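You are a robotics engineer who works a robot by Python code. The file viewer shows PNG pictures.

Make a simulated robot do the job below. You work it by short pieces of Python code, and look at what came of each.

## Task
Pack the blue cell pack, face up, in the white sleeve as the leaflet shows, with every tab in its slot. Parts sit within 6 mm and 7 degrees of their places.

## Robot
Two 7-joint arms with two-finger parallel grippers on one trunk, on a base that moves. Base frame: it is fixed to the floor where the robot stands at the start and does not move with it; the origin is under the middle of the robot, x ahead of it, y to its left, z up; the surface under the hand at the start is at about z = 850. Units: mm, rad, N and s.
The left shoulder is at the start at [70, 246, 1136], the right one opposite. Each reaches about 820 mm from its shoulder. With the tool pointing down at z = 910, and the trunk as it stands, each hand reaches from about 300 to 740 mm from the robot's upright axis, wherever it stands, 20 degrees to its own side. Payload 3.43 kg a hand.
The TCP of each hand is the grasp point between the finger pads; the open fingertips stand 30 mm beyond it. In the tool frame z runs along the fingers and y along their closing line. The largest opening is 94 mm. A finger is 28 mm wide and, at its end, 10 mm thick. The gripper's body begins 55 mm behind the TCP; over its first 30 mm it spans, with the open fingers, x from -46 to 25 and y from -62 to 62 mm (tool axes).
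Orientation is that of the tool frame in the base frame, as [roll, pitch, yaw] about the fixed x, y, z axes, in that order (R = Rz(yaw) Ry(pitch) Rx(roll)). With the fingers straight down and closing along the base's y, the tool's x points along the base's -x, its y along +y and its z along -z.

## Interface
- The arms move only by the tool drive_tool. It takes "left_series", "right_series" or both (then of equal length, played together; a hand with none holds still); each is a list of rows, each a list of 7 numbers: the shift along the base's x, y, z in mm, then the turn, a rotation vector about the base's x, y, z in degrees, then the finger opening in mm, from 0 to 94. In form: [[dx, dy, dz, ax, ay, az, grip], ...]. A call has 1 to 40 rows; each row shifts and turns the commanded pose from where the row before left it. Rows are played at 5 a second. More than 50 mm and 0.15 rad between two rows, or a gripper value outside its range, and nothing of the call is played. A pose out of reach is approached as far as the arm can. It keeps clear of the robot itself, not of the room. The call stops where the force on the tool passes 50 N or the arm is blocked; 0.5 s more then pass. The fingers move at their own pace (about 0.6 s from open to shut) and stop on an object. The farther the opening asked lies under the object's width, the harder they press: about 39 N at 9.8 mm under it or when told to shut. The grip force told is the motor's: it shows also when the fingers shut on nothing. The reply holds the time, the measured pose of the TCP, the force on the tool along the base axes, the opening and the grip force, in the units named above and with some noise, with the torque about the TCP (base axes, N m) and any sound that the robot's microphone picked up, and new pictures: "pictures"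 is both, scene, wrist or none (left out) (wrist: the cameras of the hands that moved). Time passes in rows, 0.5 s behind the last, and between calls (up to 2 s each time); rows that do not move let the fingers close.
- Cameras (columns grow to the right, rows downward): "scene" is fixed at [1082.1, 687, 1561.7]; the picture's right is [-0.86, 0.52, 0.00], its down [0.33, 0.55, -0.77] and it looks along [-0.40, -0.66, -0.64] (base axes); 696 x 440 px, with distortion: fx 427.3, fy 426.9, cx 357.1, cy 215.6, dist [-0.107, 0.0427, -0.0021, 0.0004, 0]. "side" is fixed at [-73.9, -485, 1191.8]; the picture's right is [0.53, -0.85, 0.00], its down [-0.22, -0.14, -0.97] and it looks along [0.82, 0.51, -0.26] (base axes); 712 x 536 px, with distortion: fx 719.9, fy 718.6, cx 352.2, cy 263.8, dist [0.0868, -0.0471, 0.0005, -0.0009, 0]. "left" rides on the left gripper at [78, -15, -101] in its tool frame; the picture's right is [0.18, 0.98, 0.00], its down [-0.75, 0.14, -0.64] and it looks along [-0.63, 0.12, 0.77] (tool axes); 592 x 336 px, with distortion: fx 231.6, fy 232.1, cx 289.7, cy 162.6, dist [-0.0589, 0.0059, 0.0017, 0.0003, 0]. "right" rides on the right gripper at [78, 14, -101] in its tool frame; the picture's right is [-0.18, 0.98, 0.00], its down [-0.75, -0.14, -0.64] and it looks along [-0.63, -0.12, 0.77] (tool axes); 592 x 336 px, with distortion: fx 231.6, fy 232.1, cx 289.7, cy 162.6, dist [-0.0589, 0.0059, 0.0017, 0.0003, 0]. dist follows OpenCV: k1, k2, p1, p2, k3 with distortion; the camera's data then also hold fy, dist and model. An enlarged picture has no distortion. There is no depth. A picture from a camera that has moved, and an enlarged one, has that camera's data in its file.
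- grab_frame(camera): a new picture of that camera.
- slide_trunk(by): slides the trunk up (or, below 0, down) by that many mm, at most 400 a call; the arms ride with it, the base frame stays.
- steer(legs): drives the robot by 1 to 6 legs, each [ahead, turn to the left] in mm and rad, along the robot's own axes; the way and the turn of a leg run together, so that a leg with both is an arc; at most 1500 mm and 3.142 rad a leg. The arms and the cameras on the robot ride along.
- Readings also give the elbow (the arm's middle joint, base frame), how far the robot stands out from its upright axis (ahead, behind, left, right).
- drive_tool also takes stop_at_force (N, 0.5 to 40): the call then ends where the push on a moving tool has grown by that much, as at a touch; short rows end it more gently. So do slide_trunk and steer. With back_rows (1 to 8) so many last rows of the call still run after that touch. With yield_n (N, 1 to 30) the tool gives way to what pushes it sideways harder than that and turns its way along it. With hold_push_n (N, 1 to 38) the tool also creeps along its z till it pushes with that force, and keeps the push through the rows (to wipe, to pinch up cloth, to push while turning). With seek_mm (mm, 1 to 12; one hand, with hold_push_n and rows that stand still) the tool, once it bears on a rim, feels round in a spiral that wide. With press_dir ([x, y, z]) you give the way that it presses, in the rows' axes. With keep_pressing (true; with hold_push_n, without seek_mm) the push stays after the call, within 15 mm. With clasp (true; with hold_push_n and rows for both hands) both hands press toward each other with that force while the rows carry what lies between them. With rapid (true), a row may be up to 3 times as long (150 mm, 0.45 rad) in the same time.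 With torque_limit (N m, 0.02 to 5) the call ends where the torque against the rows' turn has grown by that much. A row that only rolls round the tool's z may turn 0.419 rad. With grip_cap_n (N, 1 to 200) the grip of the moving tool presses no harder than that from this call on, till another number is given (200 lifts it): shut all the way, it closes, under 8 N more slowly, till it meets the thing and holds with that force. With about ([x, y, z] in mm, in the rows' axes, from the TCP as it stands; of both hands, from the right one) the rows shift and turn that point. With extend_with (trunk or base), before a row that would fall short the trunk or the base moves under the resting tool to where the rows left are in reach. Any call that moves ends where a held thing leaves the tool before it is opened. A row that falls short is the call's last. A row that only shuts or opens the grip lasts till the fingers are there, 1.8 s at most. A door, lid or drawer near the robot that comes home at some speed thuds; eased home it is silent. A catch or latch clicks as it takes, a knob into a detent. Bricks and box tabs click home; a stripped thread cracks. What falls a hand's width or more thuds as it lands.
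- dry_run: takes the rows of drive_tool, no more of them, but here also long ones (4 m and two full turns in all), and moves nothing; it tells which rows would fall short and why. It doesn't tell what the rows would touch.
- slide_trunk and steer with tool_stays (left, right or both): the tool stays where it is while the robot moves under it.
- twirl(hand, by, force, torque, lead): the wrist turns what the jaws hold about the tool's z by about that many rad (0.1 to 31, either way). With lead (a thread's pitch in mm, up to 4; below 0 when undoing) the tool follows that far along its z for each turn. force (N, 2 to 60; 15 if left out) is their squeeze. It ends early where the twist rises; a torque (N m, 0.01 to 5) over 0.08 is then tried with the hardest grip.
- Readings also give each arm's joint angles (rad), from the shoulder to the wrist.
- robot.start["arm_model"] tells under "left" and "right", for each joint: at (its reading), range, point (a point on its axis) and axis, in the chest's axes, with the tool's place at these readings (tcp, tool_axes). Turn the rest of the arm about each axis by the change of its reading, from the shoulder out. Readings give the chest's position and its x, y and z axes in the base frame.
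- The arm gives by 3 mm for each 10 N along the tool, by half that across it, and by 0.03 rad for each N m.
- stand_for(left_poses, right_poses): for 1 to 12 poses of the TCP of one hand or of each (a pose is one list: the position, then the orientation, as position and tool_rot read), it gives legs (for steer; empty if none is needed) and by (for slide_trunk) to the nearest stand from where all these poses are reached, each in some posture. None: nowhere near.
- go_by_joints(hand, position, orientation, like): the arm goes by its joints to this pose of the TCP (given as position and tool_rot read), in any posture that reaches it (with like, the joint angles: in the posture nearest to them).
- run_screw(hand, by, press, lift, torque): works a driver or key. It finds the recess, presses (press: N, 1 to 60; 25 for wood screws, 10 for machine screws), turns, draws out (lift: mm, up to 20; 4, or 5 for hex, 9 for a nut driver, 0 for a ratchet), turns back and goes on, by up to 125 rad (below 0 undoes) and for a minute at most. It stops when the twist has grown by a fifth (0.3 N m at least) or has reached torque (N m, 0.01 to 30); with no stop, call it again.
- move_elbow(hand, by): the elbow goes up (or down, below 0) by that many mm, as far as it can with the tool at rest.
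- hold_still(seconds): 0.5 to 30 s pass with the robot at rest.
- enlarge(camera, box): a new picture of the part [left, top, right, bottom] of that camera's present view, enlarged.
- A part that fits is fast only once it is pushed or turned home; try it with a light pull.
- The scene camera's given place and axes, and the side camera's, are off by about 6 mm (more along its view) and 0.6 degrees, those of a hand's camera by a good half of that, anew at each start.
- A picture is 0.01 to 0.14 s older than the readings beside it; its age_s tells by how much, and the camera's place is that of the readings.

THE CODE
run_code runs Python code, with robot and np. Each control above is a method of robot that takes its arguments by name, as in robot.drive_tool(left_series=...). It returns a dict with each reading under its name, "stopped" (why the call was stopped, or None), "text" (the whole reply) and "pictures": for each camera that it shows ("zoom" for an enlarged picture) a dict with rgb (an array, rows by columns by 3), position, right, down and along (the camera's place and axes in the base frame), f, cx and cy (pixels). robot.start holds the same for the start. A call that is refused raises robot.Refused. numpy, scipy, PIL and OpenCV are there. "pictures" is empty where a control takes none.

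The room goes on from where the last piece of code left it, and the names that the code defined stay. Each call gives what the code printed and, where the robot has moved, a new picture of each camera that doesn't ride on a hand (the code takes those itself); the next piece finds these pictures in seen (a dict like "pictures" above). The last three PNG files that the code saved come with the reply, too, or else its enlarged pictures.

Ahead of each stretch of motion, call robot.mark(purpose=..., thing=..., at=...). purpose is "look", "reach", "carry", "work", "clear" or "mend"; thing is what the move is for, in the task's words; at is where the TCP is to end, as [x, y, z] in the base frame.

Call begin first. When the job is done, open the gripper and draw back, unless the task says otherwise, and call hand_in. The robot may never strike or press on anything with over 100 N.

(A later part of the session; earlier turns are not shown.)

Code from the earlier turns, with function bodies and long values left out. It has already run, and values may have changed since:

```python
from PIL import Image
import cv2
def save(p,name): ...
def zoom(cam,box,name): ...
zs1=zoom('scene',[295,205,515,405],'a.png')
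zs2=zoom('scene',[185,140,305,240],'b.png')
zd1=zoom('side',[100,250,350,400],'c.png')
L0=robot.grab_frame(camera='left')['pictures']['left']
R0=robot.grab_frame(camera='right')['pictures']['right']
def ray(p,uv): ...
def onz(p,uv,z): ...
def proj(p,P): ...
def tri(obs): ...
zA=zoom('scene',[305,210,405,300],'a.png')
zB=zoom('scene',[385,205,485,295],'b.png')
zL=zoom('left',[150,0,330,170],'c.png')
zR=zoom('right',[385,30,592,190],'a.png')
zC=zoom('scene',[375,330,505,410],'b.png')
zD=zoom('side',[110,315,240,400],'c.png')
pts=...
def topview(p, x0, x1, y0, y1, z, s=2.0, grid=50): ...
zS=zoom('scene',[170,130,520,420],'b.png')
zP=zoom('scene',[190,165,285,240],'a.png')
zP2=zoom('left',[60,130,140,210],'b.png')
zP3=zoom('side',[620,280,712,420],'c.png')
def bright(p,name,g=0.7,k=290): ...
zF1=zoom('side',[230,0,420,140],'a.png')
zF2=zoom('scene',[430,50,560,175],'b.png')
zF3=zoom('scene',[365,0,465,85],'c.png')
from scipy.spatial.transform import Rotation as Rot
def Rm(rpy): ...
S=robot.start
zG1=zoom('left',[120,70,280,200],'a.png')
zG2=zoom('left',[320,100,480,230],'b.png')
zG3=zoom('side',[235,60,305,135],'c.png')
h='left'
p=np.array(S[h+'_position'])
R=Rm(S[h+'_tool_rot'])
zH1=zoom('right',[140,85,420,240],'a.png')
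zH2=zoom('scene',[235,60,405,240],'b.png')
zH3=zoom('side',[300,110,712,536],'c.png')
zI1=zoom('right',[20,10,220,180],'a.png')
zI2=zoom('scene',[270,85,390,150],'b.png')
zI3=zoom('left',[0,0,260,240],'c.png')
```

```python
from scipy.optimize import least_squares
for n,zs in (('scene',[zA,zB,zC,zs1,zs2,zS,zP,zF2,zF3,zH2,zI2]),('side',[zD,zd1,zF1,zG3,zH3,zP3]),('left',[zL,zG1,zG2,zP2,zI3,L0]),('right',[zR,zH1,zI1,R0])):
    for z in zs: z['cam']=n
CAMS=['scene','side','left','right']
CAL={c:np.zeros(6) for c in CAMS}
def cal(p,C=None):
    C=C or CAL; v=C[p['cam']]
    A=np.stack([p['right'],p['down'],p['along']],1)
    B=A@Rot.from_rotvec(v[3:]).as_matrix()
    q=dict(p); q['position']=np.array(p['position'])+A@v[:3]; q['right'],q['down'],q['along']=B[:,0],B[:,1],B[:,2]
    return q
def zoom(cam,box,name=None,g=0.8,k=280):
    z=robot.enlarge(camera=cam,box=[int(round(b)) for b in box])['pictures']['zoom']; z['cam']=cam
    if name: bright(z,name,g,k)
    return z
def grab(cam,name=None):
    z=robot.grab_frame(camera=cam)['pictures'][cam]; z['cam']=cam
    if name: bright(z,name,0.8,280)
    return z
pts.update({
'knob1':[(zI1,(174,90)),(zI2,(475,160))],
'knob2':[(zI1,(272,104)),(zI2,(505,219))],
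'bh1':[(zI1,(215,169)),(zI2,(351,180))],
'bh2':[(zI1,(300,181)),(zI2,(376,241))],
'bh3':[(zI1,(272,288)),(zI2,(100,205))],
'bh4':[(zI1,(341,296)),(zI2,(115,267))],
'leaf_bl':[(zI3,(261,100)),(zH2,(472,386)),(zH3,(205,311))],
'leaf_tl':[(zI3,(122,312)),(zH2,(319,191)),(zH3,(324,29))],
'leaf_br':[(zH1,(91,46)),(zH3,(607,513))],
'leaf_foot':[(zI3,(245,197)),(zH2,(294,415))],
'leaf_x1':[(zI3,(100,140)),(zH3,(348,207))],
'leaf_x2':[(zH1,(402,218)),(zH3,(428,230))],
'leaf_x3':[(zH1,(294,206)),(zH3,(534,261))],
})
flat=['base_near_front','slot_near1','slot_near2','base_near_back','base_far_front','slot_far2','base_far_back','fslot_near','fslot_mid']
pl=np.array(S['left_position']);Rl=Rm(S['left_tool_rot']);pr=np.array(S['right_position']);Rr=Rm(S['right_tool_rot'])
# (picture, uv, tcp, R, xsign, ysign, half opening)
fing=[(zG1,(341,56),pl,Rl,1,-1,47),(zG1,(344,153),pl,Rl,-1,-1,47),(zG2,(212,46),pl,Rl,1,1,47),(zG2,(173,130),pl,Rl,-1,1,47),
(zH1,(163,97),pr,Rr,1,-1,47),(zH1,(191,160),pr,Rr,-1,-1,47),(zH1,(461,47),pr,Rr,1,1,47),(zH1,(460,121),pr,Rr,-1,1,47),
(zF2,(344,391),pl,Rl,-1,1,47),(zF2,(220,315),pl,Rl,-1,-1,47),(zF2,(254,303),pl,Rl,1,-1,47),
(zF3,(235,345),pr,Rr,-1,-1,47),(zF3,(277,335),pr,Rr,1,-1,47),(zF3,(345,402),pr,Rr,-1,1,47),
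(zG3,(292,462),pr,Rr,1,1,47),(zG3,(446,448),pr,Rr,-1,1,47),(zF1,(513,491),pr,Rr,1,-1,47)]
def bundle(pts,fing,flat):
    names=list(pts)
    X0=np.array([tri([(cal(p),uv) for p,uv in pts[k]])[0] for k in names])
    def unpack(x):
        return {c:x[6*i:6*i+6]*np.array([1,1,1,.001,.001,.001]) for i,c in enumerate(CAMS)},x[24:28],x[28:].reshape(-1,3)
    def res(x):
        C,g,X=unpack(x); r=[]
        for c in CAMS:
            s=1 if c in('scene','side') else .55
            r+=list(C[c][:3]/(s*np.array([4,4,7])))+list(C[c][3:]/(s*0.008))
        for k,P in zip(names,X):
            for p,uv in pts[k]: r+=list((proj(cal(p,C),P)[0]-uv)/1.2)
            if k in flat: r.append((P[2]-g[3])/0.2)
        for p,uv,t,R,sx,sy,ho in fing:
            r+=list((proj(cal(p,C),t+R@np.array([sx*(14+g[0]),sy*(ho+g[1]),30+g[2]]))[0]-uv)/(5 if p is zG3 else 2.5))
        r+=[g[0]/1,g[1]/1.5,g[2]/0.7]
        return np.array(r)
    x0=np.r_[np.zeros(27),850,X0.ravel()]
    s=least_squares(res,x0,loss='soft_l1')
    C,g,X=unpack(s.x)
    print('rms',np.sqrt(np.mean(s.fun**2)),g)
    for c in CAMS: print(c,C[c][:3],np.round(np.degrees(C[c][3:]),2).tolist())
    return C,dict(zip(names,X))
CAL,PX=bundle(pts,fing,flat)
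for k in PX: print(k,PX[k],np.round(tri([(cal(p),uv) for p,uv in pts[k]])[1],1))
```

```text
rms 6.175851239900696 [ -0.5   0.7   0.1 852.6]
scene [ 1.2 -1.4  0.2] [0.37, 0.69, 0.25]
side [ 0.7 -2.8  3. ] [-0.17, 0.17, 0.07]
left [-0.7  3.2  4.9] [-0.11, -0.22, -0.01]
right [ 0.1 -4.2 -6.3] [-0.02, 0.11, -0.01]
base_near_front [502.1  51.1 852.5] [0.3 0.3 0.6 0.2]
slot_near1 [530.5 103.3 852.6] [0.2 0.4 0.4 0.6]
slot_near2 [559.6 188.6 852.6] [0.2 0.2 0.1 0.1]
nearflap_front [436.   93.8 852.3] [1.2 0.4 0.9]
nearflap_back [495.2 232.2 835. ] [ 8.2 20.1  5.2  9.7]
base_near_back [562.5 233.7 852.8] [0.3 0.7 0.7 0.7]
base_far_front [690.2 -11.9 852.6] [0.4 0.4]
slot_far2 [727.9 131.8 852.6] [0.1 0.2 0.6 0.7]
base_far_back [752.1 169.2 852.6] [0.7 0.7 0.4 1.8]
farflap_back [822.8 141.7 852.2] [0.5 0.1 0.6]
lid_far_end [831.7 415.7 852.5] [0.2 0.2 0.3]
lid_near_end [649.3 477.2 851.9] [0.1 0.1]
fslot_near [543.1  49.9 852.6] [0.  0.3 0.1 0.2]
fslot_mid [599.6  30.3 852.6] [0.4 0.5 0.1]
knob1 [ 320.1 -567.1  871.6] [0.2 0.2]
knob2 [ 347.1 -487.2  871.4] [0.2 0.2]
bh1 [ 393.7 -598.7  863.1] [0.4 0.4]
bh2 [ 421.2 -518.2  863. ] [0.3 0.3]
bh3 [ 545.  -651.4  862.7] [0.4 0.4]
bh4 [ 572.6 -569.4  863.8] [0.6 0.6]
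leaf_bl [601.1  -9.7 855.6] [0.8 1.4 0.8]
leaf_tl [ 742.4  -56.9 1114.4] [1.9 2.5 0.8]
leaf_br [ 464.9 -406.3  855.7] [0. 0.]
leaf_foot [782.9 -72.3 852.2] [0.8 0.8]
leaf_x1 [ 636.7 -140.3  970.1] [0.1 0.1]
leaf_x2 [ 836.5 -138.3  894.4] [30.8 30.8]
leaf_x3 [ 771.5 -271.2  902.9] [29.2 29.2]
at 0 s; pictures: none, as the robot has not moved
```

```python
pts['nearflap_back']=[(zB,(536,294)),(zL,(438,48)),(zR,(409,73))]
pts['leaf_x1']=[(zI3,(100,140)),(zH3,(348,207)),(zH1,(402,218))]
pts['leaf_x2']=[(zH1,(294,206)),(zH3,(428,230))]
del pts['leaf_x3']
pts['pack_tnear']=[(zP,(541,268)),(zP2,(363,123))]
pts['pack_s1']=[(zP,(521,270)),(zP2,(360,137))]
pts['pack_s2']=[(zP,(477,276)),(zP2,(359,159))]
pts['pack_bnear']=[(zP,(548,310)),(zP2,(388,101))]
CAL,PX=bundle(pts,fing,flat)
for k in PX: print(k,PX[k],np.round(tri([(cal(p),uv) for p,uv in pts[k]])[1],1))
d=PX['base_far_back']-PX['base_near_back']+PX['base_far_front']-PX['base_near_front']; print(np.degrees(np.arctan2(d[1],d[0])))
d=PX['lid_far_end']-PX['base_far_front']+PX['lid_near_end']-PX['base_near_front']; print(np.degrees(np.arctan2(d[1],d[0]))-90)
```

```text
rms 0.6221246636829828 [ -0.4   0.7   0.1 852.3]
scene [ 0.9 -1.7  0.6] [0.36, 0.71, 0.2]
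side [ 0.9 -2.9  2.7] [-0.17, 0.16, -0.05]
left [-0.6  3.3  4.8] [-0.11, -0.27, 0.03]
right [ 0.  -3.9 -5.9] [0.09, 0.12, -0.04]
base_near_front [502.   50.6 852.3] [0.3 0.1 0.6 0.3]
slot_near1 [530.3 102.9 852.3] [0.2 0.3 0.3 0.4]
slot_near2 [559.3 188.2 852.3] [0.  0.2 0.2 0.3]
nearflap_front [435.7  93.1 852. ] [1.2 0.6 0.7]
nearflap_back [489.6 253.2 851.8] [0.1 0.1 0.1]
base_near_back [562.2 233.3 852.5] [0.3 0.5 0.7 0.7]
base_far_front [690.  -12.1 852.3] [0.3 0.3]
slot_far2 [727.6 131.6 852.3] [0.1 0.1 0.3 0.3]
base_far_back [751.8 169.  852.3] [0.7 0.6 0.1 1.4]
farflap_back [822.6 141.6 852.1] [0.3 0.1 0.4]
lid_far_end [831.2 415.4 852. ] [0.1 0.1 0.1]
lid_near_end [648.6 476.9 851.4] [0.1 0.1]
fslot_near [542.8  49.6 852.4] [0.  0.1 0.1 0.1]
fslot_mid [599.4  30.1 852.4] [0.3 0.3 0.1]
knob1 [ 320.  -567.5  871. ] [0.1 0.1]
knob2 [ 347.  -487.5  870.9] [0.2 0.2]
bh1 [ 393.6 -599.   862.5] [0.4 0.4]
bh2 [ 421.2 -518.5  862.4] [0.2 0.2]
bh3 [ 545.  -651.5  862. ] [0.4 0.4]
bh4 [ 572.6 -569.5  863.2] [0.5 0.5]
leaf_bl [601.  -10.  855.5] [0.7 1.3 0.7]
leaf_tl [ 742.1  -57.  1114.6] [2.1 2.6 0.6]
leaf_br [ 464.9 -406.6  856. ] [0.6 0.6]
leaf_foot [782.7 -72.6 851.8] [0.6 0.6]
leaf_x1 [ 635.9 -139.6  970.5] [1.7 3.1 4.1]
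leaf_x2 [ 599.8 -229.8  973.7] [0.2 0.2]
pack_tnear [ 826.  -129.8  891.6] [0.6 0.6]
pack_s1 [ 834.5 -131.9  893.5] [0.2 0.2]
pack_s2 [ 852.2 -137.7  893.6] [0.2 0.2]
pack_bnear [ 826.6 -128.1  869.9] [0.1 0.1]
-18.60554404651947
-18.628577866314103
at 0 s; pictures: none, as the robot has not moved
```

```python
TH=np.radians(-18.62); O=np.array([596.0,19.3,0])
RF=Rot.from_euler('z',TH).as_matrix()
def W(u,v=None,z=None):
    q=np.array(u,float) if v is None else np.array([u,v,z],float)
    return q@RF.T+O
def F(P): return (np.array(P,float)-O)@RF
def planeview(p,u0,u1,v0,v1,z,s=3.0,grid=20,g=0.8,k=280,marks=True):
    p=cal(p)
    Wd=int((v1-v0)*s); H=int((u1-u0)*s)
    vv,uu=np.meshgrid(v1-np.arange(Wd)/s,u1-np.arange(H)/s)
    P=W(np.stack([uu.ravel(),vv.ravel(),np.full(uu.size,z)],1))
    uv=proj(p,P).astype(np.float32)
    im=cv2.remap(p['rgb'],uv[:,0].reshape(H,Wd),uv[:,1].reshape(H,Wd),cv2.INTER_CUBIC)
    im=np.ascontiguousarray(np.clip((im/255.)**g*k,0,255).astype(np.uint8))
    for x in range(int(np.ceil(u0/grid)*grid),int(u1),grid):
        for y in range(int(np.ceil(v0/grid)*grid),int(v1),grid):
            if marks: cv2.drawMarker(im,(int((v1-y)*s),int((u1-x)*s)),(255,0,0),cv2.MARKER_CROSS,4,1)
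        cv2.putText(im,str(x),(2,int((u1-x)*s)+4),0,0.4,(255,255,0),1)
    for y in range(int(np.ceil(v0/grid)*grid),int(v1),grid):
        cv2.putText(im,str(y),(int((v1-y)*s)-10,12),0,0.4,(255,255,0),1)
    return im
def fz(p,uv,z): return F(onz(cal(p),uv,z))
def ftri(obs):
    X,e=tri([(cal(p),uv) for p,uv in obs]); return F(X),np.round(e,1)
for k in PX: print(k,F(PX[k]))
Image.fromarray(planeview(zA,20,190,-10,250,852.3,4,g=1.6,k=450)).save('a.png')
Image.fromarray(planeview(zB,-190,-20,-10,250,852.3,4,g=1.6,k=450)).save('b.png')
Image.fromarray(planeview(zS,-200,520,-480,480,849.3,1.2,grid=50)).save('c.png')
for zt in (892,894,896):
    print(zt,[fz(zP,uv,zt) for uv in ((541,268),(513,58),(154,104),(141,328))])
print('lid',[fz(zC,uv,852.3) for uv in ((105,355),(172,341),(181,348),(242,335),(245,324),(339,303),(347,309),(408,296),(411,286),(502,266),(511,271),(569,258),(571,249),(630,235),(68,262),(589,141))])
```

```text
base_near_front [-99.1  -0.3 852.3]
slot_near1 [-89.   58.3 852.3]
slot_near2 [-88.8 148.3 852.3]
nearflap_front [-175.5   18.8  852. ]
nearflap_back [-175.5  187.7  851.8]
base_near_back [-100.3  192.   852.5]
base_far_front [ 99.1   0.2 852.3]
slot_far2 [ 88.9 148.5 852.3]
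base_far_back [ 99.8 191.6 852.3]
farflap_back [175.7 188.2 852.1]
lid_far_end [ 96.4 450.4 852. ]
lid_near_end [-96.3 450.4 851.4]
fslot_near [-60.1  11.8 852.4]
fslot_mid [ -0.2  11.3 852.4]
knob1 [ -74.2 -644.2  871. ]
knob2 [ -74.1 -559.8  870.9]
bh1 [   5.7 -650.6  862.5]
bh2 [   6.  -565.4  862.4]
bh3 [ 165.9 -652.   862. ]
bh4 [ 165.9 -565.5  863.2]
leaf_bl [ 14.  -26.2 855.5]
leaf_tl [ 162.8  -25.6 1114.6]
leaf_br [  11.8 -445.4  856. ]
leaf_foot [206.3 -27.5 851.8]
leaf_x1 [  88.5 -137.8  970.5]
leaf_x2 [  83.1 -234.9  973.7]
pack_tnear [265.6 -67.8 891.6]
pack_s1 [274.3 -67.2 893.5]
pack_s2 [292.9 -67.  893.6]
pack_bnear [265.6 -66.1 869.9]
892 [array([265.7, -68.3, 892. ]), array([ 266.7, -233.7,  892. ]), array([ 433.2, -232.2,  892. ]), array([431.7, -65.3, 892. ])]
894 [array([265.6, -65.8, 894. ]), array([ 266.6, -230.6,  894. ]), array([ 432.7, -229.1,  894. ]), array([431.2, -62.7, 894. ])]
896 [array([265.6, -63.2, 896. ]), array([ 266.6, -227.6,  896. ]), array([ 432.1, -226.1,  896. ]), array([430.6, -60.2, 896. ])]
lid [array([ 96.4, 450.5, 852.3]), array([ 73. , 451. , 852.3]), array([ 70.8, 454. , 852.3]), array([ 49.3, 454.3, 852.3]), array([ 47. , 450.9, 852.3]), array([ 13.1, 451.1, 852.3]), array([ 11.2, 453.8, 852.3]), array([-10.9, 454.1, 852.3]), array([-13.4, 451. , 852.3]), array([-47.1, 451.3, 852.3]), array([-49.3, 453.7, 852.3]), array([-71.1, 453.8, 852.3]), array([-73.3, 450.9, 852.3]), array([-95.8, 450.7, 852.3]), array([ 99.1, 415.8, 852.3]), array([-98.8, 413.7, 852.3])]
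at 0 s; pictures: a.png, b.png, c.png
```

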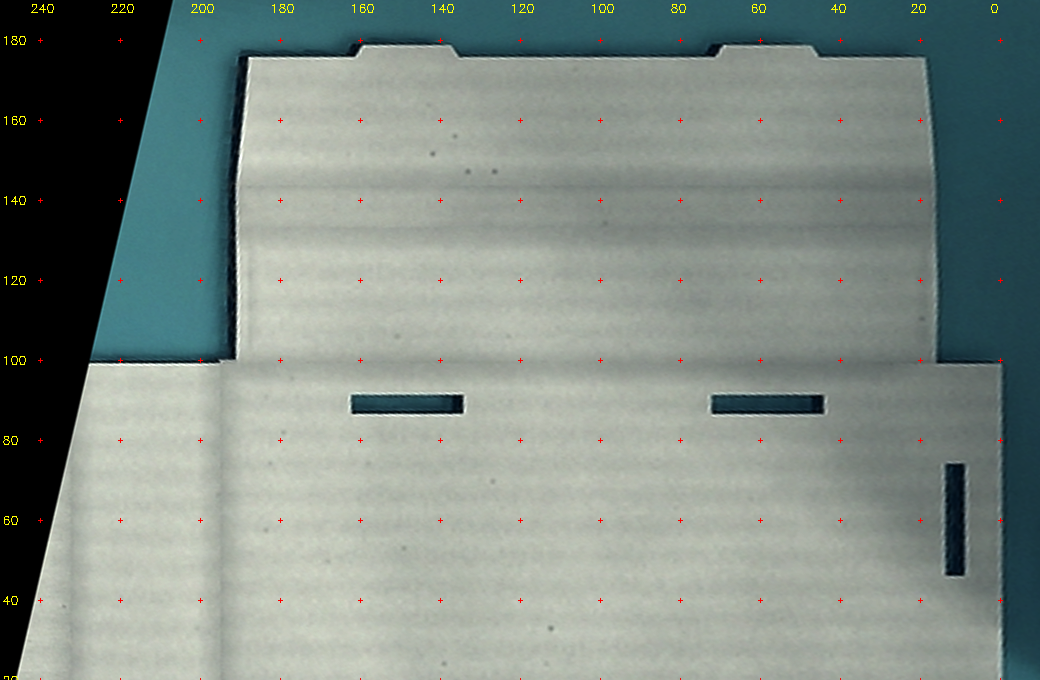

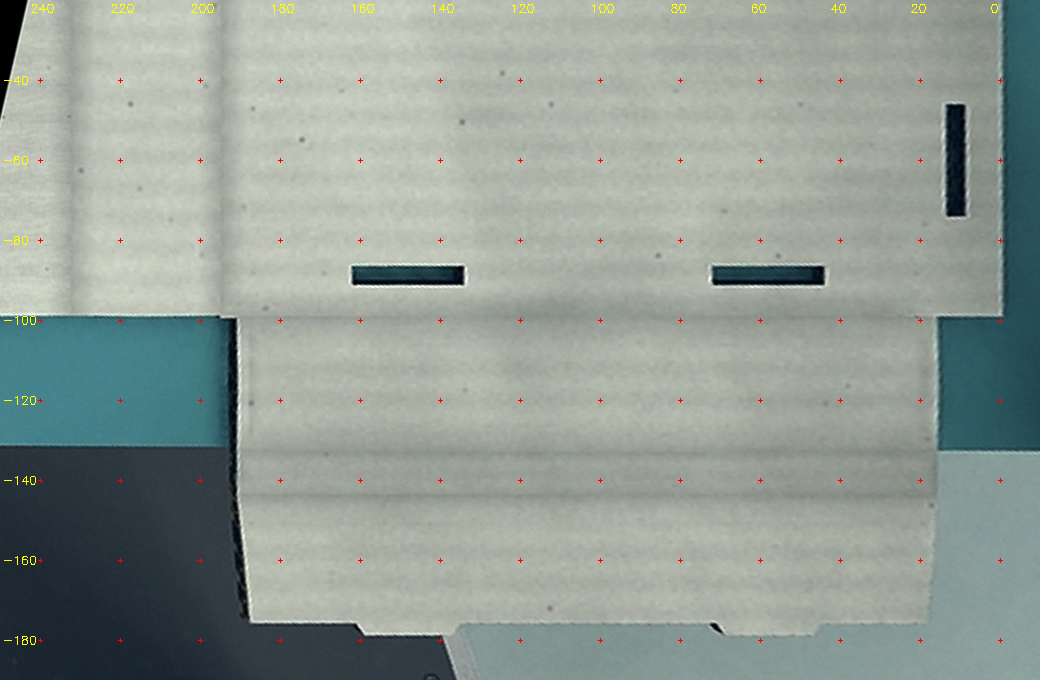

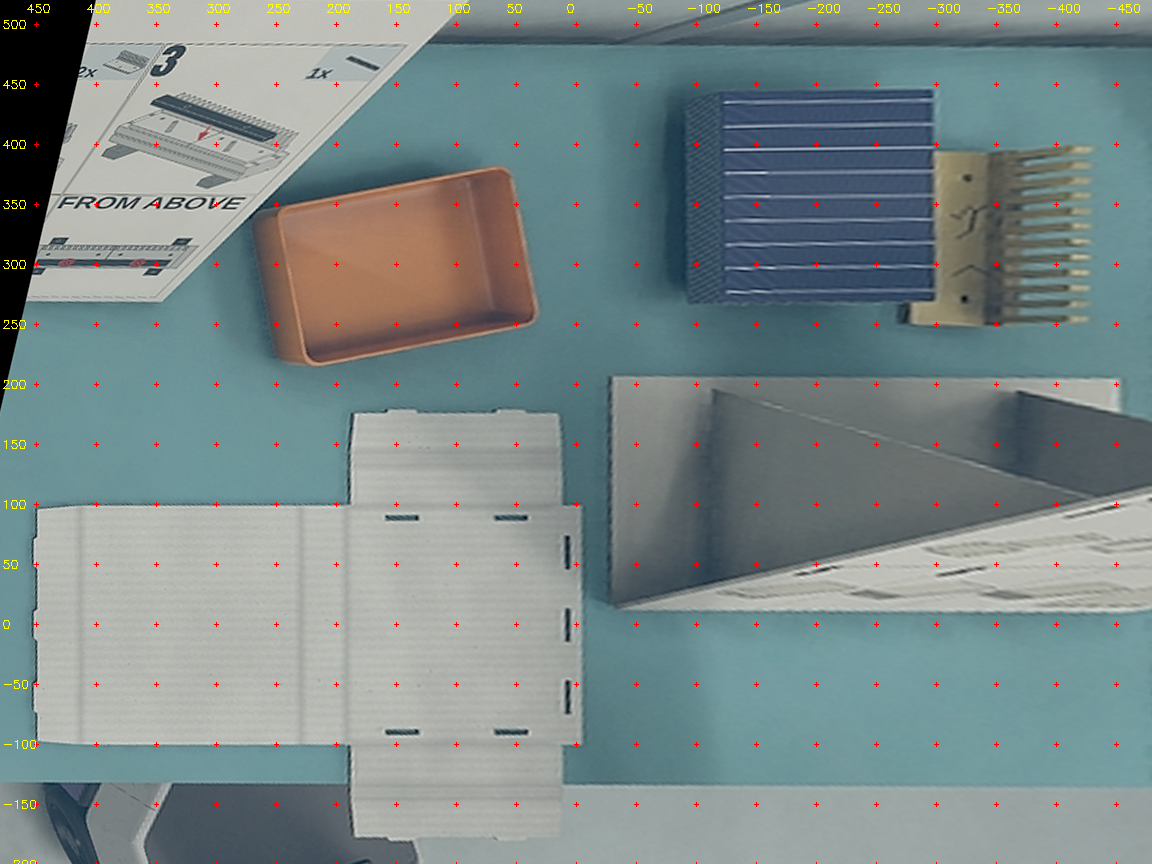

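```python
zU=zoom('side',[0,330,360,536],'a.png',0.6,300)
zV=zoom('scene',[440,120,640,380],'b.png',0.6,300)
zW=zoom('scene',[380,0,696,180],'c.png',0.6,300)
for zb in (862,865,868,871): print(zb,fz(zP,(548,311),zb),fz(zP,(152,369),zb))
print([fz(zV,uv,0) for uv in ((300,400),)])
```

```text
862 [265.8 -75.4 862. ] [434.2 -74.2 862. ]
865 [265.7 -71.7 865. ] [433.4 -70.5 865. ]
868 [265.6 -68.  868. ] [432.6 -66.8 868. ]
871 [265.6 -64.3 871. ] [431.8 -63.1 871. ]
[array([-524.7,   -2.9,    0. ])]
at 0 s; pictures: a.png, b.png, c.png
```

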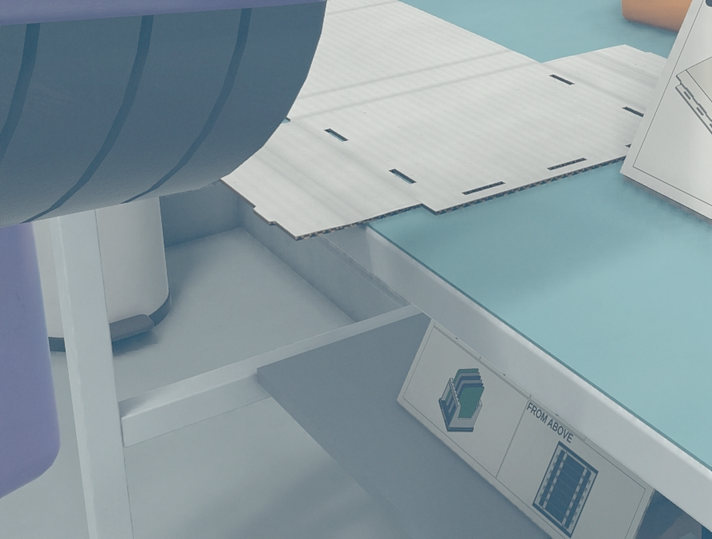

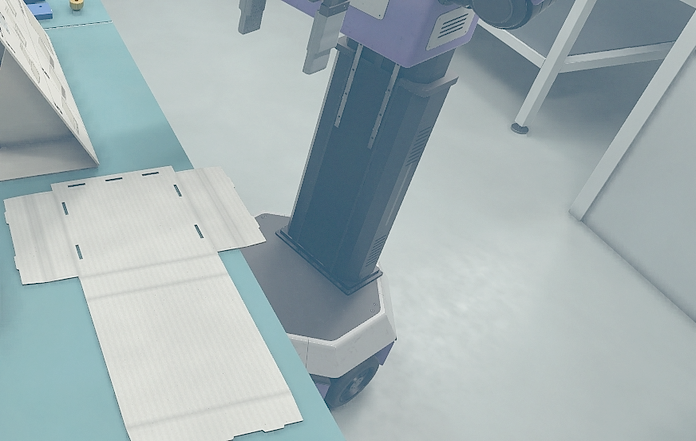

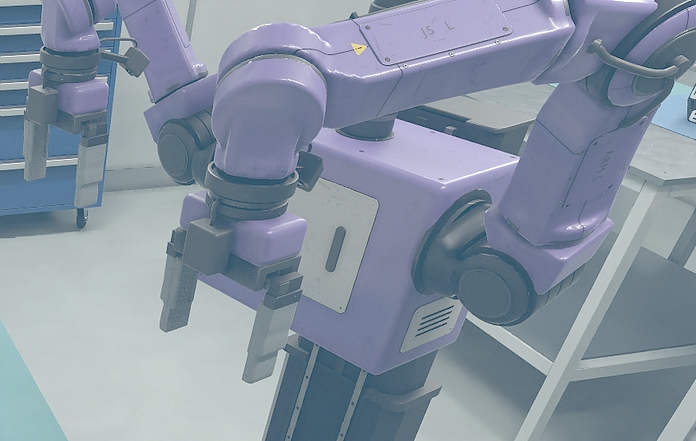

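```python
def fplane(p,uv,ax,val):
    o,d=ray(cal(p),uv); o=F(o); d=d@RF; return o+d*(val-o[ax])/d[ax]
print('table corner',fz(L0,(514,184),849.3))
for u in (-90,-70,-50):
    a=fplane(zU,(123,402),0,u); print(a, fplane(zU,(258,368),2,a[2]+10), fplane(zU,(465,538),2,a[2]+10), fplane(zU,(398,400),2,a[2]+10))
for zz in (200,250,300):
    print(zz,[onz(cal(zV),uv,zz) for uv in ((277,236),(352,293),(382,272),(396,335),(357,362),(310,362),(383,312),(340,337))])
AM=robot.start['arm_model']
def fk(hand,q):
    m=AM[hand]; R=np.eye(3); t=np.zeros(3); P=[]; A=[]
    for i in range(7):
        p=np.array(m['point'][i]); a=np.array(m['axis'][i]); a=a/np.linalg.norm(a)
        P.append(R@p+t); A.append(R@a)
        Ri=Rot.from_rotvec(a*(q[i]-m['at'][i])).as_matrix()
        t=R@(p-Ri@p)+t; R=R@Ri
    return R@np.array(m['tcp'])+t, R@np.array(m['tool_axes']).T, np.array(P), np.array(A)
print(fk('left',S['left_joint angles']))
def rpy(R): return Rot.from_matrix(R).as_euler('xyz')
DOWN=np.diag([-1.,1,-1])
def rx(d): return Rot.from_euler('x',d,degrees=True).as_matrix()
def ry(d): return Rot.from_euler('y',d,degrees=True).as_matrix()
def rz(d): return Rot.from_euler('z',d,degrees=True).as_matrix()
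def pose(p,R): return [float(x) for x in np.r_[W(p),rpy(RF@R)]]
for t in (0,15,30):
    print(t,robot.stand_for(left_poses=[pose([349,-50,900],ry(-t)@DOWN)],right_poses=[pose([349,-245,900],ry(-t)@DOWN)]))
```

```text
table corner [-129.6  893.3  849.3]
[-90.  692.4 401.5] [ 37.  653.1 411.5] [ 59.2 269.4 411.5] [120.6 504.5 411.5]
[-70.  765.  359.9] [ 64.1 724.5 369.9] [ 87.4 320.4 369.9] [152.1 568.  369.9]
[-50.  837.6 318.3] [ 91.1 795.9 328.3] [115.6 371.4 328.3] [183.6 631.5 328.3]
200 [array([ -91. , -141.5,  200. ]), array([-109.4,  103.5,  200. ]), array([-231.2,   96.9,  200. ]), array([-98.3, 246.1, 200. ]), array([ 40.4, 248.1, 200. ]), array([132.6, 191.3, 200. ]), array([-127.5,  184.4,  200. ]), array([ 20.1, 179.8, 200. ])]
250 [array([ -48. , -111.2,  250. ]), array([-65.7, 124.9, 250. ]), array([-183. ,  118.5,  250. ]), array([-55. , 262.3, 250. ]), array([ 78.6, 264.2, 250. ]), array([167.4, 209.4, 250. ]), array([-83.2, 202.9, 250. ]), array([ 59. , 198.4, 250. ])]
300 [array([ -5. , -80.8, 300. ]), array([-22.1, 146.3, 300. ]), array([-134.9,  140.1,  300. ]), array([-11.8, 278.4, 300. ]), array([116.7, 280.3, 300. ]), array([202.1, 227.6, 300. ]), array([-38.9, 221.3, 300. ]), array([ 97.9, 217. , 300. ])]
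(array([510.6, 221. ,  48.5]), array([[-1., -0., -0.],
       [-0.,  1.,  0.],
       [ 0.,  0., -1.]]), array([[ 69.9, 177.1,   0.1],
       [ 69.9, 246.3,   0.1],
       [ 96.4, 266.1,  80.4],
       [185.9, 303.7, 260.8],
       [294.2, 282.4, 272.6],
       [510.6, 221. , 238.5],
       [510.6, 221. , 183.5]]), array([[ 0. , -1. ,  0. ],
       [-0.9,  0. ,  0.3],
       [-0.3, -0.2, -0.9],
       [ 0.2,  0.9, -0.3],
       [-1. ,  0.3,  0.2],
       [-0.6, -0.6,  0.5],
       [ 0. , -0. ,  1. ]]))
0 {'stopped': None, 'text': 'legs: [[450.0, 0.0], [0.0, -0.262]]\nby: 0.0', 'legs': [[450.0, 0.0], [0.0, -0.262]], 'by': 0.0, 'pictures': {}}
15 {'stopped': None, 'text': 'legs: [[375.0, 0.0], [0.0, -0.262]]\nby: 0.0', 'legs': [[375.0, 0.0], [0.0, -0.262]], 'by': 0.0, 'pictures': {}}
30 {'stopped': None, 'text': 'legs: [[375.0, 0.0], [0.0, -0.262]]\nby: 0.0', 'legs': [[375.0, 0.0], [0.0, -0.262]], 'by': 0.0, 'pictures': {}}
at 0 s; pictures: scene, side
```

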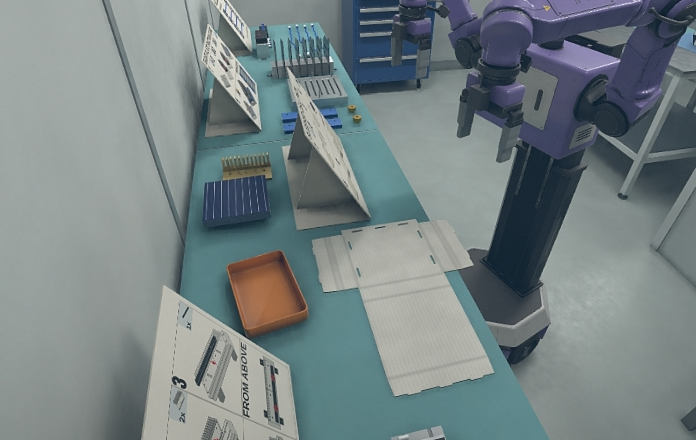

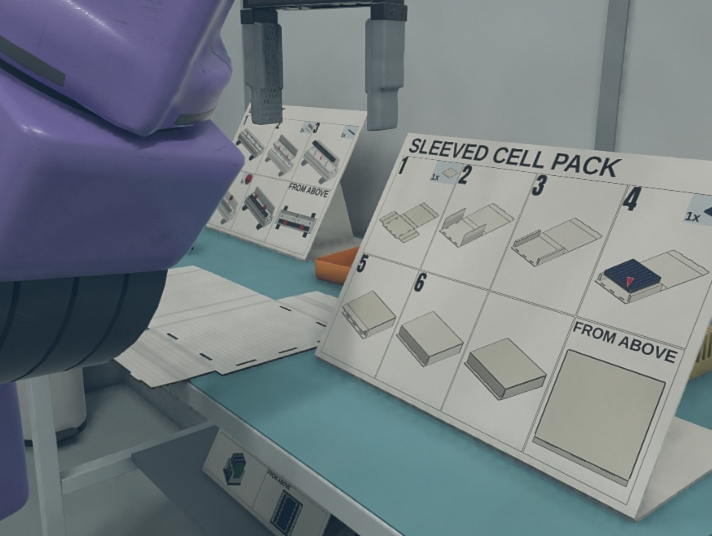

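```python
import time
def rv2R(v):
    t=np.linalg.norm(v)
    if t<1e-12: return np.eye(3)
    k=v/t; K=np.array([[0,-k[2],k[1]],[k[2],0,-k[0]],[-k[1],k[0],0]])
    return np.eye(3)+np.sin(t)*K+(1-np.cos(t))*K@K
AMn={h:dict(p=np.array(AM[h]['point']),a=np.array(AM[h]['axis'])/np.linalg.norm(AM[h]['axis'],axis=1)[:,None],at=np.array(AM[h]['at']),rg=np.array(AM[h]['range']),tcp=np.array(AM[h]['tcp']),ax=np.array(AM[h]['tool_axes']).T) for h in AM}
def fk(hand,q):
    m=AMn[hand]; R=np.eye(3); t=np.zeros(3); P=[]; A=[]
    for i in range(7):
        p=m['p'][i]; a=m['a'][i]
        P.append(R@p+t); A.append(R@a)
        Ri=rv2R(a*(q[i]-m['at'][i]))
        t=R@(p-Ri@p)+t; R=R@Ri
    return R@m['tcp']+t, R@m['ax'], np.array(P), np.array(A)
def ik(hand,p,R,q0,it=60):
    q=np.array(q0,float); rg=AMn[hand]['rg']; mid=rg.mean(1); hw=(rg[:,1]-rg[:,0])/2
    for k in range(it):
        t,Rc,P,A=fk(hand,q)
        e=np.r_[(p-t)/300,cv2.Rodrigues(R@Rc.T)[0].ravel()]
        J=np.vstack([np.cross(A,t-P).T/300,A.T])
        Ji=J.T@np.linalg.inv(J@J.T+1e-4*np.eye(6))
        dq=Ji@e
        if k<it-8: dq+=(np.eye(7)-Ji@J)@(-0.15*((q-mid)/hw)**7)
        n=np.abs(dq).max()
        if n>0.3: dq*=0.3/n
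        q=np.clip(q+dq,rg[:,0],rg[:,1])
    t,Rc,P,A=fk(hand,q)
    err=np.linalg.norm(p-t)+300*np.linalg.norm(cv2.Rodrigues(R@Rc.T)[0])
    return q,err,P,np.minimum(q-rg[:,0],rg[:,1]-q).min()
def ikF(hand,stand,p,R,q0=None):
    u,v,hd,zc=stand; Rs=rz(hd); c=np.array([u,v,zc])
    if q0 is None: q0=S[hand+'_joint angles']
    q,err,P,mg=ik(hand,Rs.T@(np.array(p,float)-c),Rs.T@R,q0)
    return q,err,P@Rs.T+c,mg
R0r=rz(90)@DOWN; R0l=rz(-90)@DOWN
tests=[('right',[-165,103,900],ry(-45)@R0r),('right',[-95,103,935],R0r),('right',[-90,103,925],ry(45)@R0r),('right',[-94,103,884],R0r),('right',[130,103,882],ry(3)@R0r),('right',[90,103,925],ry(-45)@R0r),('left',[0,200,885],rx(-25)@R0l)]
for stand in [(-480,100,0,1136),(-420,100,0,1200),(-420,0,15,1200),(-400,-60,20,1200),(-400,100,0,1260),(-380,-100,30,1260),(-450,-50,20,1260)]:
    print(stand)
    for h,p,R in tests:
        q,err,P,mg=ikF(h,stand,p,R); print('  ',h,p,round(err,1),round(mg,2),np.round(q,2).tolist(),'elbow',P[3],'wrist',P[5])
```

```text
(-480, 100, 0, 1136)
   right [-165, 103, 900] 0.0 0.14 [2.03, -0.06, 1.05, 2.38, -1.59, -1.8, 1.54] elbow [-145.6 -103.8 1249.6] wrist [-299.3  103.1 1034.4]
   right [-95, 103, 935] 0.0 0.57 [2.06, 0.28, 1.11, 1.95, -0.84, -1.33, 0.28] elbow [-151.4 -200.1 1258. ] wrist [ -94.9  103.  1125. ]
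   right [-90, 103, 925] 0.0 0.53 [1.79, 0.13, 1.05, 1.36, 0.08, -1.93, -0.0] elbow [-123.6 -158.9 1185.6] wrist [  44.4  103.  1059.3]
   right [-94, 103, 884] 0.0 0.59 [1.97, 0.23, 1.04, 1.92, -0.97, -1.23, 0.28] elbow [-139.5 -188.5 1234.3] wrist [ -93.9  103.  1074. ]
   right [130, 103, 882] 0.0 0.32 [1.61, -0.08, 1.18, 0.69, -0.7, -1.66, -0.35] elbow [-123.7  -95.  1135.3] wrist [ 140.   103.  1071.7]
   right [90, 103, 925] 0.0 0.52 [2.03, 0.12, 0.88, 1.74, -1.8, -1.13, 0.65] elbow [-141.6 -157.4 1247.7] wrist [ -44.3  103.  1059.4]
   left [0, 200, 885] 0.0 0.66 [2.07, 0.62, 0.74, 1.86, -0.68, -0.76, -0.68] elbow [-182.8  498.9 1234.9] wrist [   0.   280.3 1057.2]
(-420, 100, 0, 1200)
   right [-165, 103, 900] 0.0 0.18 [1.64, -0.17, 0.96, 2.33, -1.59, -2.2, 1.86] elbow [ -68.5  -72.9 1203.2] wrist [-299.3  103.1 1034.4]
   right [-95, 103, 935] 0.0 0.42 [2.01, 0.2, 1.02, 2.1, -1.07, -1.14, 0.46] elbow [ -81.7 -178.3 1307.9] wrist [ -94.9  103.  1125. ]
   right [-90, 103, 925] 0.0 0.59 [1.68, 0.19, 1.05, 1.55, -0.17, -1.67, -0.03] elbow [ -60.9 -174.4 1216.5] wrist [  44.4  103.  1059.3]
   right [-94, 103, 884] 0.0 0.47 [1.9, 0.14, 0.94, 2.04, -1.22, -1.07, 0.49] elbow [ -69.8 -164.  1276.1] wrist [ -93.9  103.  1074. ]
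   right [130, 103, 882] 0.0 0.46 [1.6, 0.06, 1.09, 1.09, -0.86, -1.42, -0.21] elbow [ -59.3 -137.1 1195.8] wrist [ 140.   103.  1071.7]
   right [90, 103, 925] 0.0 0.47 [1.94, 0.07, 0.83, 1.87, -1.94, -1.25, 0.94] elbow [ -71.9 -143.9 1285.2] wrist [ -44.3  103.  1059.4]
   left [0, 200, 885] 0.0 0.49 [2.04, 0.58, 0.59, 2.02, -0.94, -0.47, -0.59] elbow [-115.2  492.3 1290.7] wrist [   0.   280.3 1057.2]
(-420, 0, 15, 1200)
   right [-165, 103, 900] 0.0 0.13 [1.62, -0.27, 1.04, 2.1, -1.34, -2.25, 1.97] elbow [ -51.2  -51.7 1199.4] wrist [-299.3  103.1 1034.4]
   right [-95, 103, 935] 0.0 0.49 [2.02, 0.15, 1.0, 2.02, -1.02, -1.12, 0.66] elbow [ -24.9 -167.6 1311.1] wrist [ -94.9  103.  1125. ]
   right [-90, 103, 925] 0.0 0.66 [1.67, 0.26, 1.06, 1.57, -0.19, -1.5, 0.05] elbow [   0.7 -192.4 1213. ] wrist [  44.4  103.  1059.3]
   right [-94, 103, 884] 0.0 0.5 [1.9, 0.1, 0.94, 1.96, -1.17, -1.06, 0.69] elbow [ -16.3 -152.7 1277.3] wrist [ -93.9  103.  1074. ]
   right [130, 103, 882] 0.0 0.57 [1.66, 0.17, 1.01, 1.18, -0.82, -1.34, -0.04] elbow [  -2.8 -167.  1211.3] wrist [ 140.   103.  1071.7]
   right [90, 103, 925] 0.0 0.46 [1.94, 0.06, 0.81, 1.83, -1.76, -1.39, 1.1] elbow [ -21.8 -142.9 1286.9] wrist [ -44.3  103.1 1059.4]
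   left [0, 200, 885] 0.0 0.74 [1.87, 0.56, 0.79, 1.78, -0.72, -0.77, -0.93] elbow [-209.4  453.4 1254.5] wrist [   0.   280.3 1057.2]
(-400, -60, 20, 1200)
   right [-165, 103, 900] 0.0 0.05 [1.55, -0.35, 1.09, 1.92, -1.24, -2.34, 1.99] elbow [ -45.7  -61.3 1180.7] wrist [-299.3  103.1 1034.4]
   right [-95, 103, 935] 0.0 0.46 [1.98, 0.06, 1.05, 1.92, -0.98, -1.16, 0.77] elbow [   3.  -165.5 1301.3] wrist [ -94.9  103.  1125. ]
   right [-90, 103, 925] 0.0 0.6 [1.63, 0.2, 1.09, 1.52, -0.21, -1.44, 0.11] elbow [  32.8 -199.3 1205. ] wrist [  44.4  103.  1059.3]
   right [-94, 103, 884] 0.0 0.43 [1.84, 0.03, 0.99, 1.86, -1.13, -1.12, 0.8] elbow [  10.5 -154.2 1262.9] wrist [ -93.9  103.  1074. ]
   right [130, 103, 882] 0.0 0.53 [1.66, 0.13, 1.01, 1.17, -0.81, -1.33, 0.06] elbow [  27.4 -180.7 1211.7] wrist [ 140.   103.  1071.7]
   right [90, 103, 925] 0.0 0.41 [1.88, 0.01, 0.88, 1.75, -1.66, -1.51, 1.15] elbow [   7.7 -152.5 1270.9] wrist [ -44.3  103.1 1059.4]
   left [0, 200, 885] 0.0 0.78 [1.84, 0.61, 0.81, 1.73, -0.66, -0.88, -1.06] elbow [-239.   419.3 1247.7] wrist [   0.   280.4 1057.2]
(-400, 100, 0, 1260)
   right [-165, 103, 900] 0.0 0.24 [1.37, -0.17, 0.83, 2.2, -1.74, -2.34, 1.9] elbow [ -58.2  -77.2 1183. ] wrist [-299.3  103.1 1034.4]
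   right [-95, 103, 935] 0.0 0.43 [1.88, 0.12, 0.93, 2.08, -1.29, -1.05, 0.57] elbow [ -48.4 -156.9 1332.4] wrist [ -94.9  103.  1125. ]
   right [-90, 103, 925] 0.0 0.57 [1.54, 0.17, 1.02, 1.53, -0.32, -1.56, -0.07] elbow [ -41.  -169.1 1236.6] wrist [  44.4  103.  1059.3]
   right [-94, 103, 884] 0.0 0.49 [1.74, 0.09, 0.87, 1.99, -1.43, -1.03, 0.6] elbow [ -40.7 -148.4 1290.1] wrist [ -93.9  103.  1074. ]
   right [130, 103, 882] 0.0 0.45 [1.5, 0.05, 1.06, 1.09, -0.97, -1.31, -0.21] elbow [ -41.6 -134.8 1224.3] wrist [ 140.   103.  1071.7]
   right [90, 103, 925] 0.0 0.43 [1.77, 0.03, 0.79, 1.83, -2.07, -1.32, 1.06] elbow [ -41.7 -134.1 1297.1] wrist [ -44.3  103.1 1059.4]
   left [0, 200, 885] 0.0 0.53 [1.92, 0.48, 0.51, 1.98, -1.11, -0.27, -0.55] elbow [ -73.9  467.5 1326. ] wrist [   0.   280.3 1057.2]
(-380, -100, 30, 1260)
   right [-165, 103, 900] 0.0 0.06 [1.33, -0.34, 1.01, 1.71, -1.31, -2.38, 2.06] elbow [ -37.5  -47.8 1180.7] wrist [-299.3  103.1 1034.4]
   right [-95, 103, 935] 0.0 0.44 [1.87, 0.04, 0.94, 1.88, -1.15, -1.06, 0.94] elbow [  42.6 -126.7 1327.7] wrist [ -94.9  103.  1125. ]
   right [-90, 103, 925] 0.0 0.68 [1.52, 0.28, 1.06, 1.52, -0.34, -1.25, 0.08] elbow [  77.4 -184.4 1229.9] wrist [  44.4  103.  1059.3]
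   right [-94, 103, 884] 0.0 0.42 [1.71, 0.02, 0.9, 1.8, -1.29, -1.04, 0.96] elbow [  46.  -119.  1283.4] wrist [ -93.9  103.  1074. ]
   right [130, 103, 882] 0.0 0.63 [1.61, 0.23, 0.91, 1.24, -0.91, -1.15, 0.15] elbow [  74.4 -171.8 1253.2] wrist [ 140.   103.  1071.7]
   right [90, 103, 925] 0.0 0.42 [1.76, 0.01, 0.79, 1.7, -1.67, -1.55, 1.34] elbow [  45.1 -119.6 1294.3] wrist [ -44.3  103.1 1059.4]
   left [0, 200, 885] 0.0 0.84 [1.61, 0.43, 0.9, 1.46, -0.64, -0.95, -1.23] elbow [-256.6  372.  1253.4] wrist [   0.   280.4 1057.2]
(-450, -50, 20, 1260)
   right [-165, 103, 900] 0.0 0.2 [1.38, -0.2, 0.99, 1.85, -1.56, -2.23, 1.81] elbow [ -73.1  -88.7 1191.9] wrist [-299.3  103.1 1034.4]
   right [-95, 103, 935] 0.0 0.49 [1.84, 0.09, 0.94, 1.8, -1.11, -1.09, 0.64] elbow [ -31.7 -162.7 1320.3] wrist [ -94.9  103.  1125. ]
   right [-90, 103, 925] 0.0 0.58 [1.49, 0.18, 1.06, 1.27, -0.22, -1.54, -0.01] elbow [ -21.3 -182.6 1223.3] wrist [  44.4  103.  1059.3]
   right [-94, 103, 884] 0.0 0.46 [1.71, 0.06, 0.9, 1.71, -1.23, -1.05, 0.64] elbow [ -29.2 -153.4 1280.9] wrist [ -93.9  103.  1074. ]
   right [130, 103, 882] 0.0 0.44 [1.45, 0.04, 1.04, 0.79, -0.83, -1.35, -0.16] elbow [ -35.3 -147.2 1211.2] wrist [ 140.   103.  1071.7]
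   right [90, 103, 925] 0.0 0.42 [1.74, 0.02, 0.78, 1.56, -1.82, -1.35, 1.06] elbow [ -33.9 -143.3 1287.4] wrist [ -44.3  103.1 1059.4]
   left [0, 200, 885] 0.0 0.84 [1.61, 0.44, 0.9, 1.4, -0.62, -0.9, -1.15] elbow [-248.3  395.3 1251.8] wrist [   0.   280.4 1057.2]
at 0 s; pictures: none, as the robot has not moved
```

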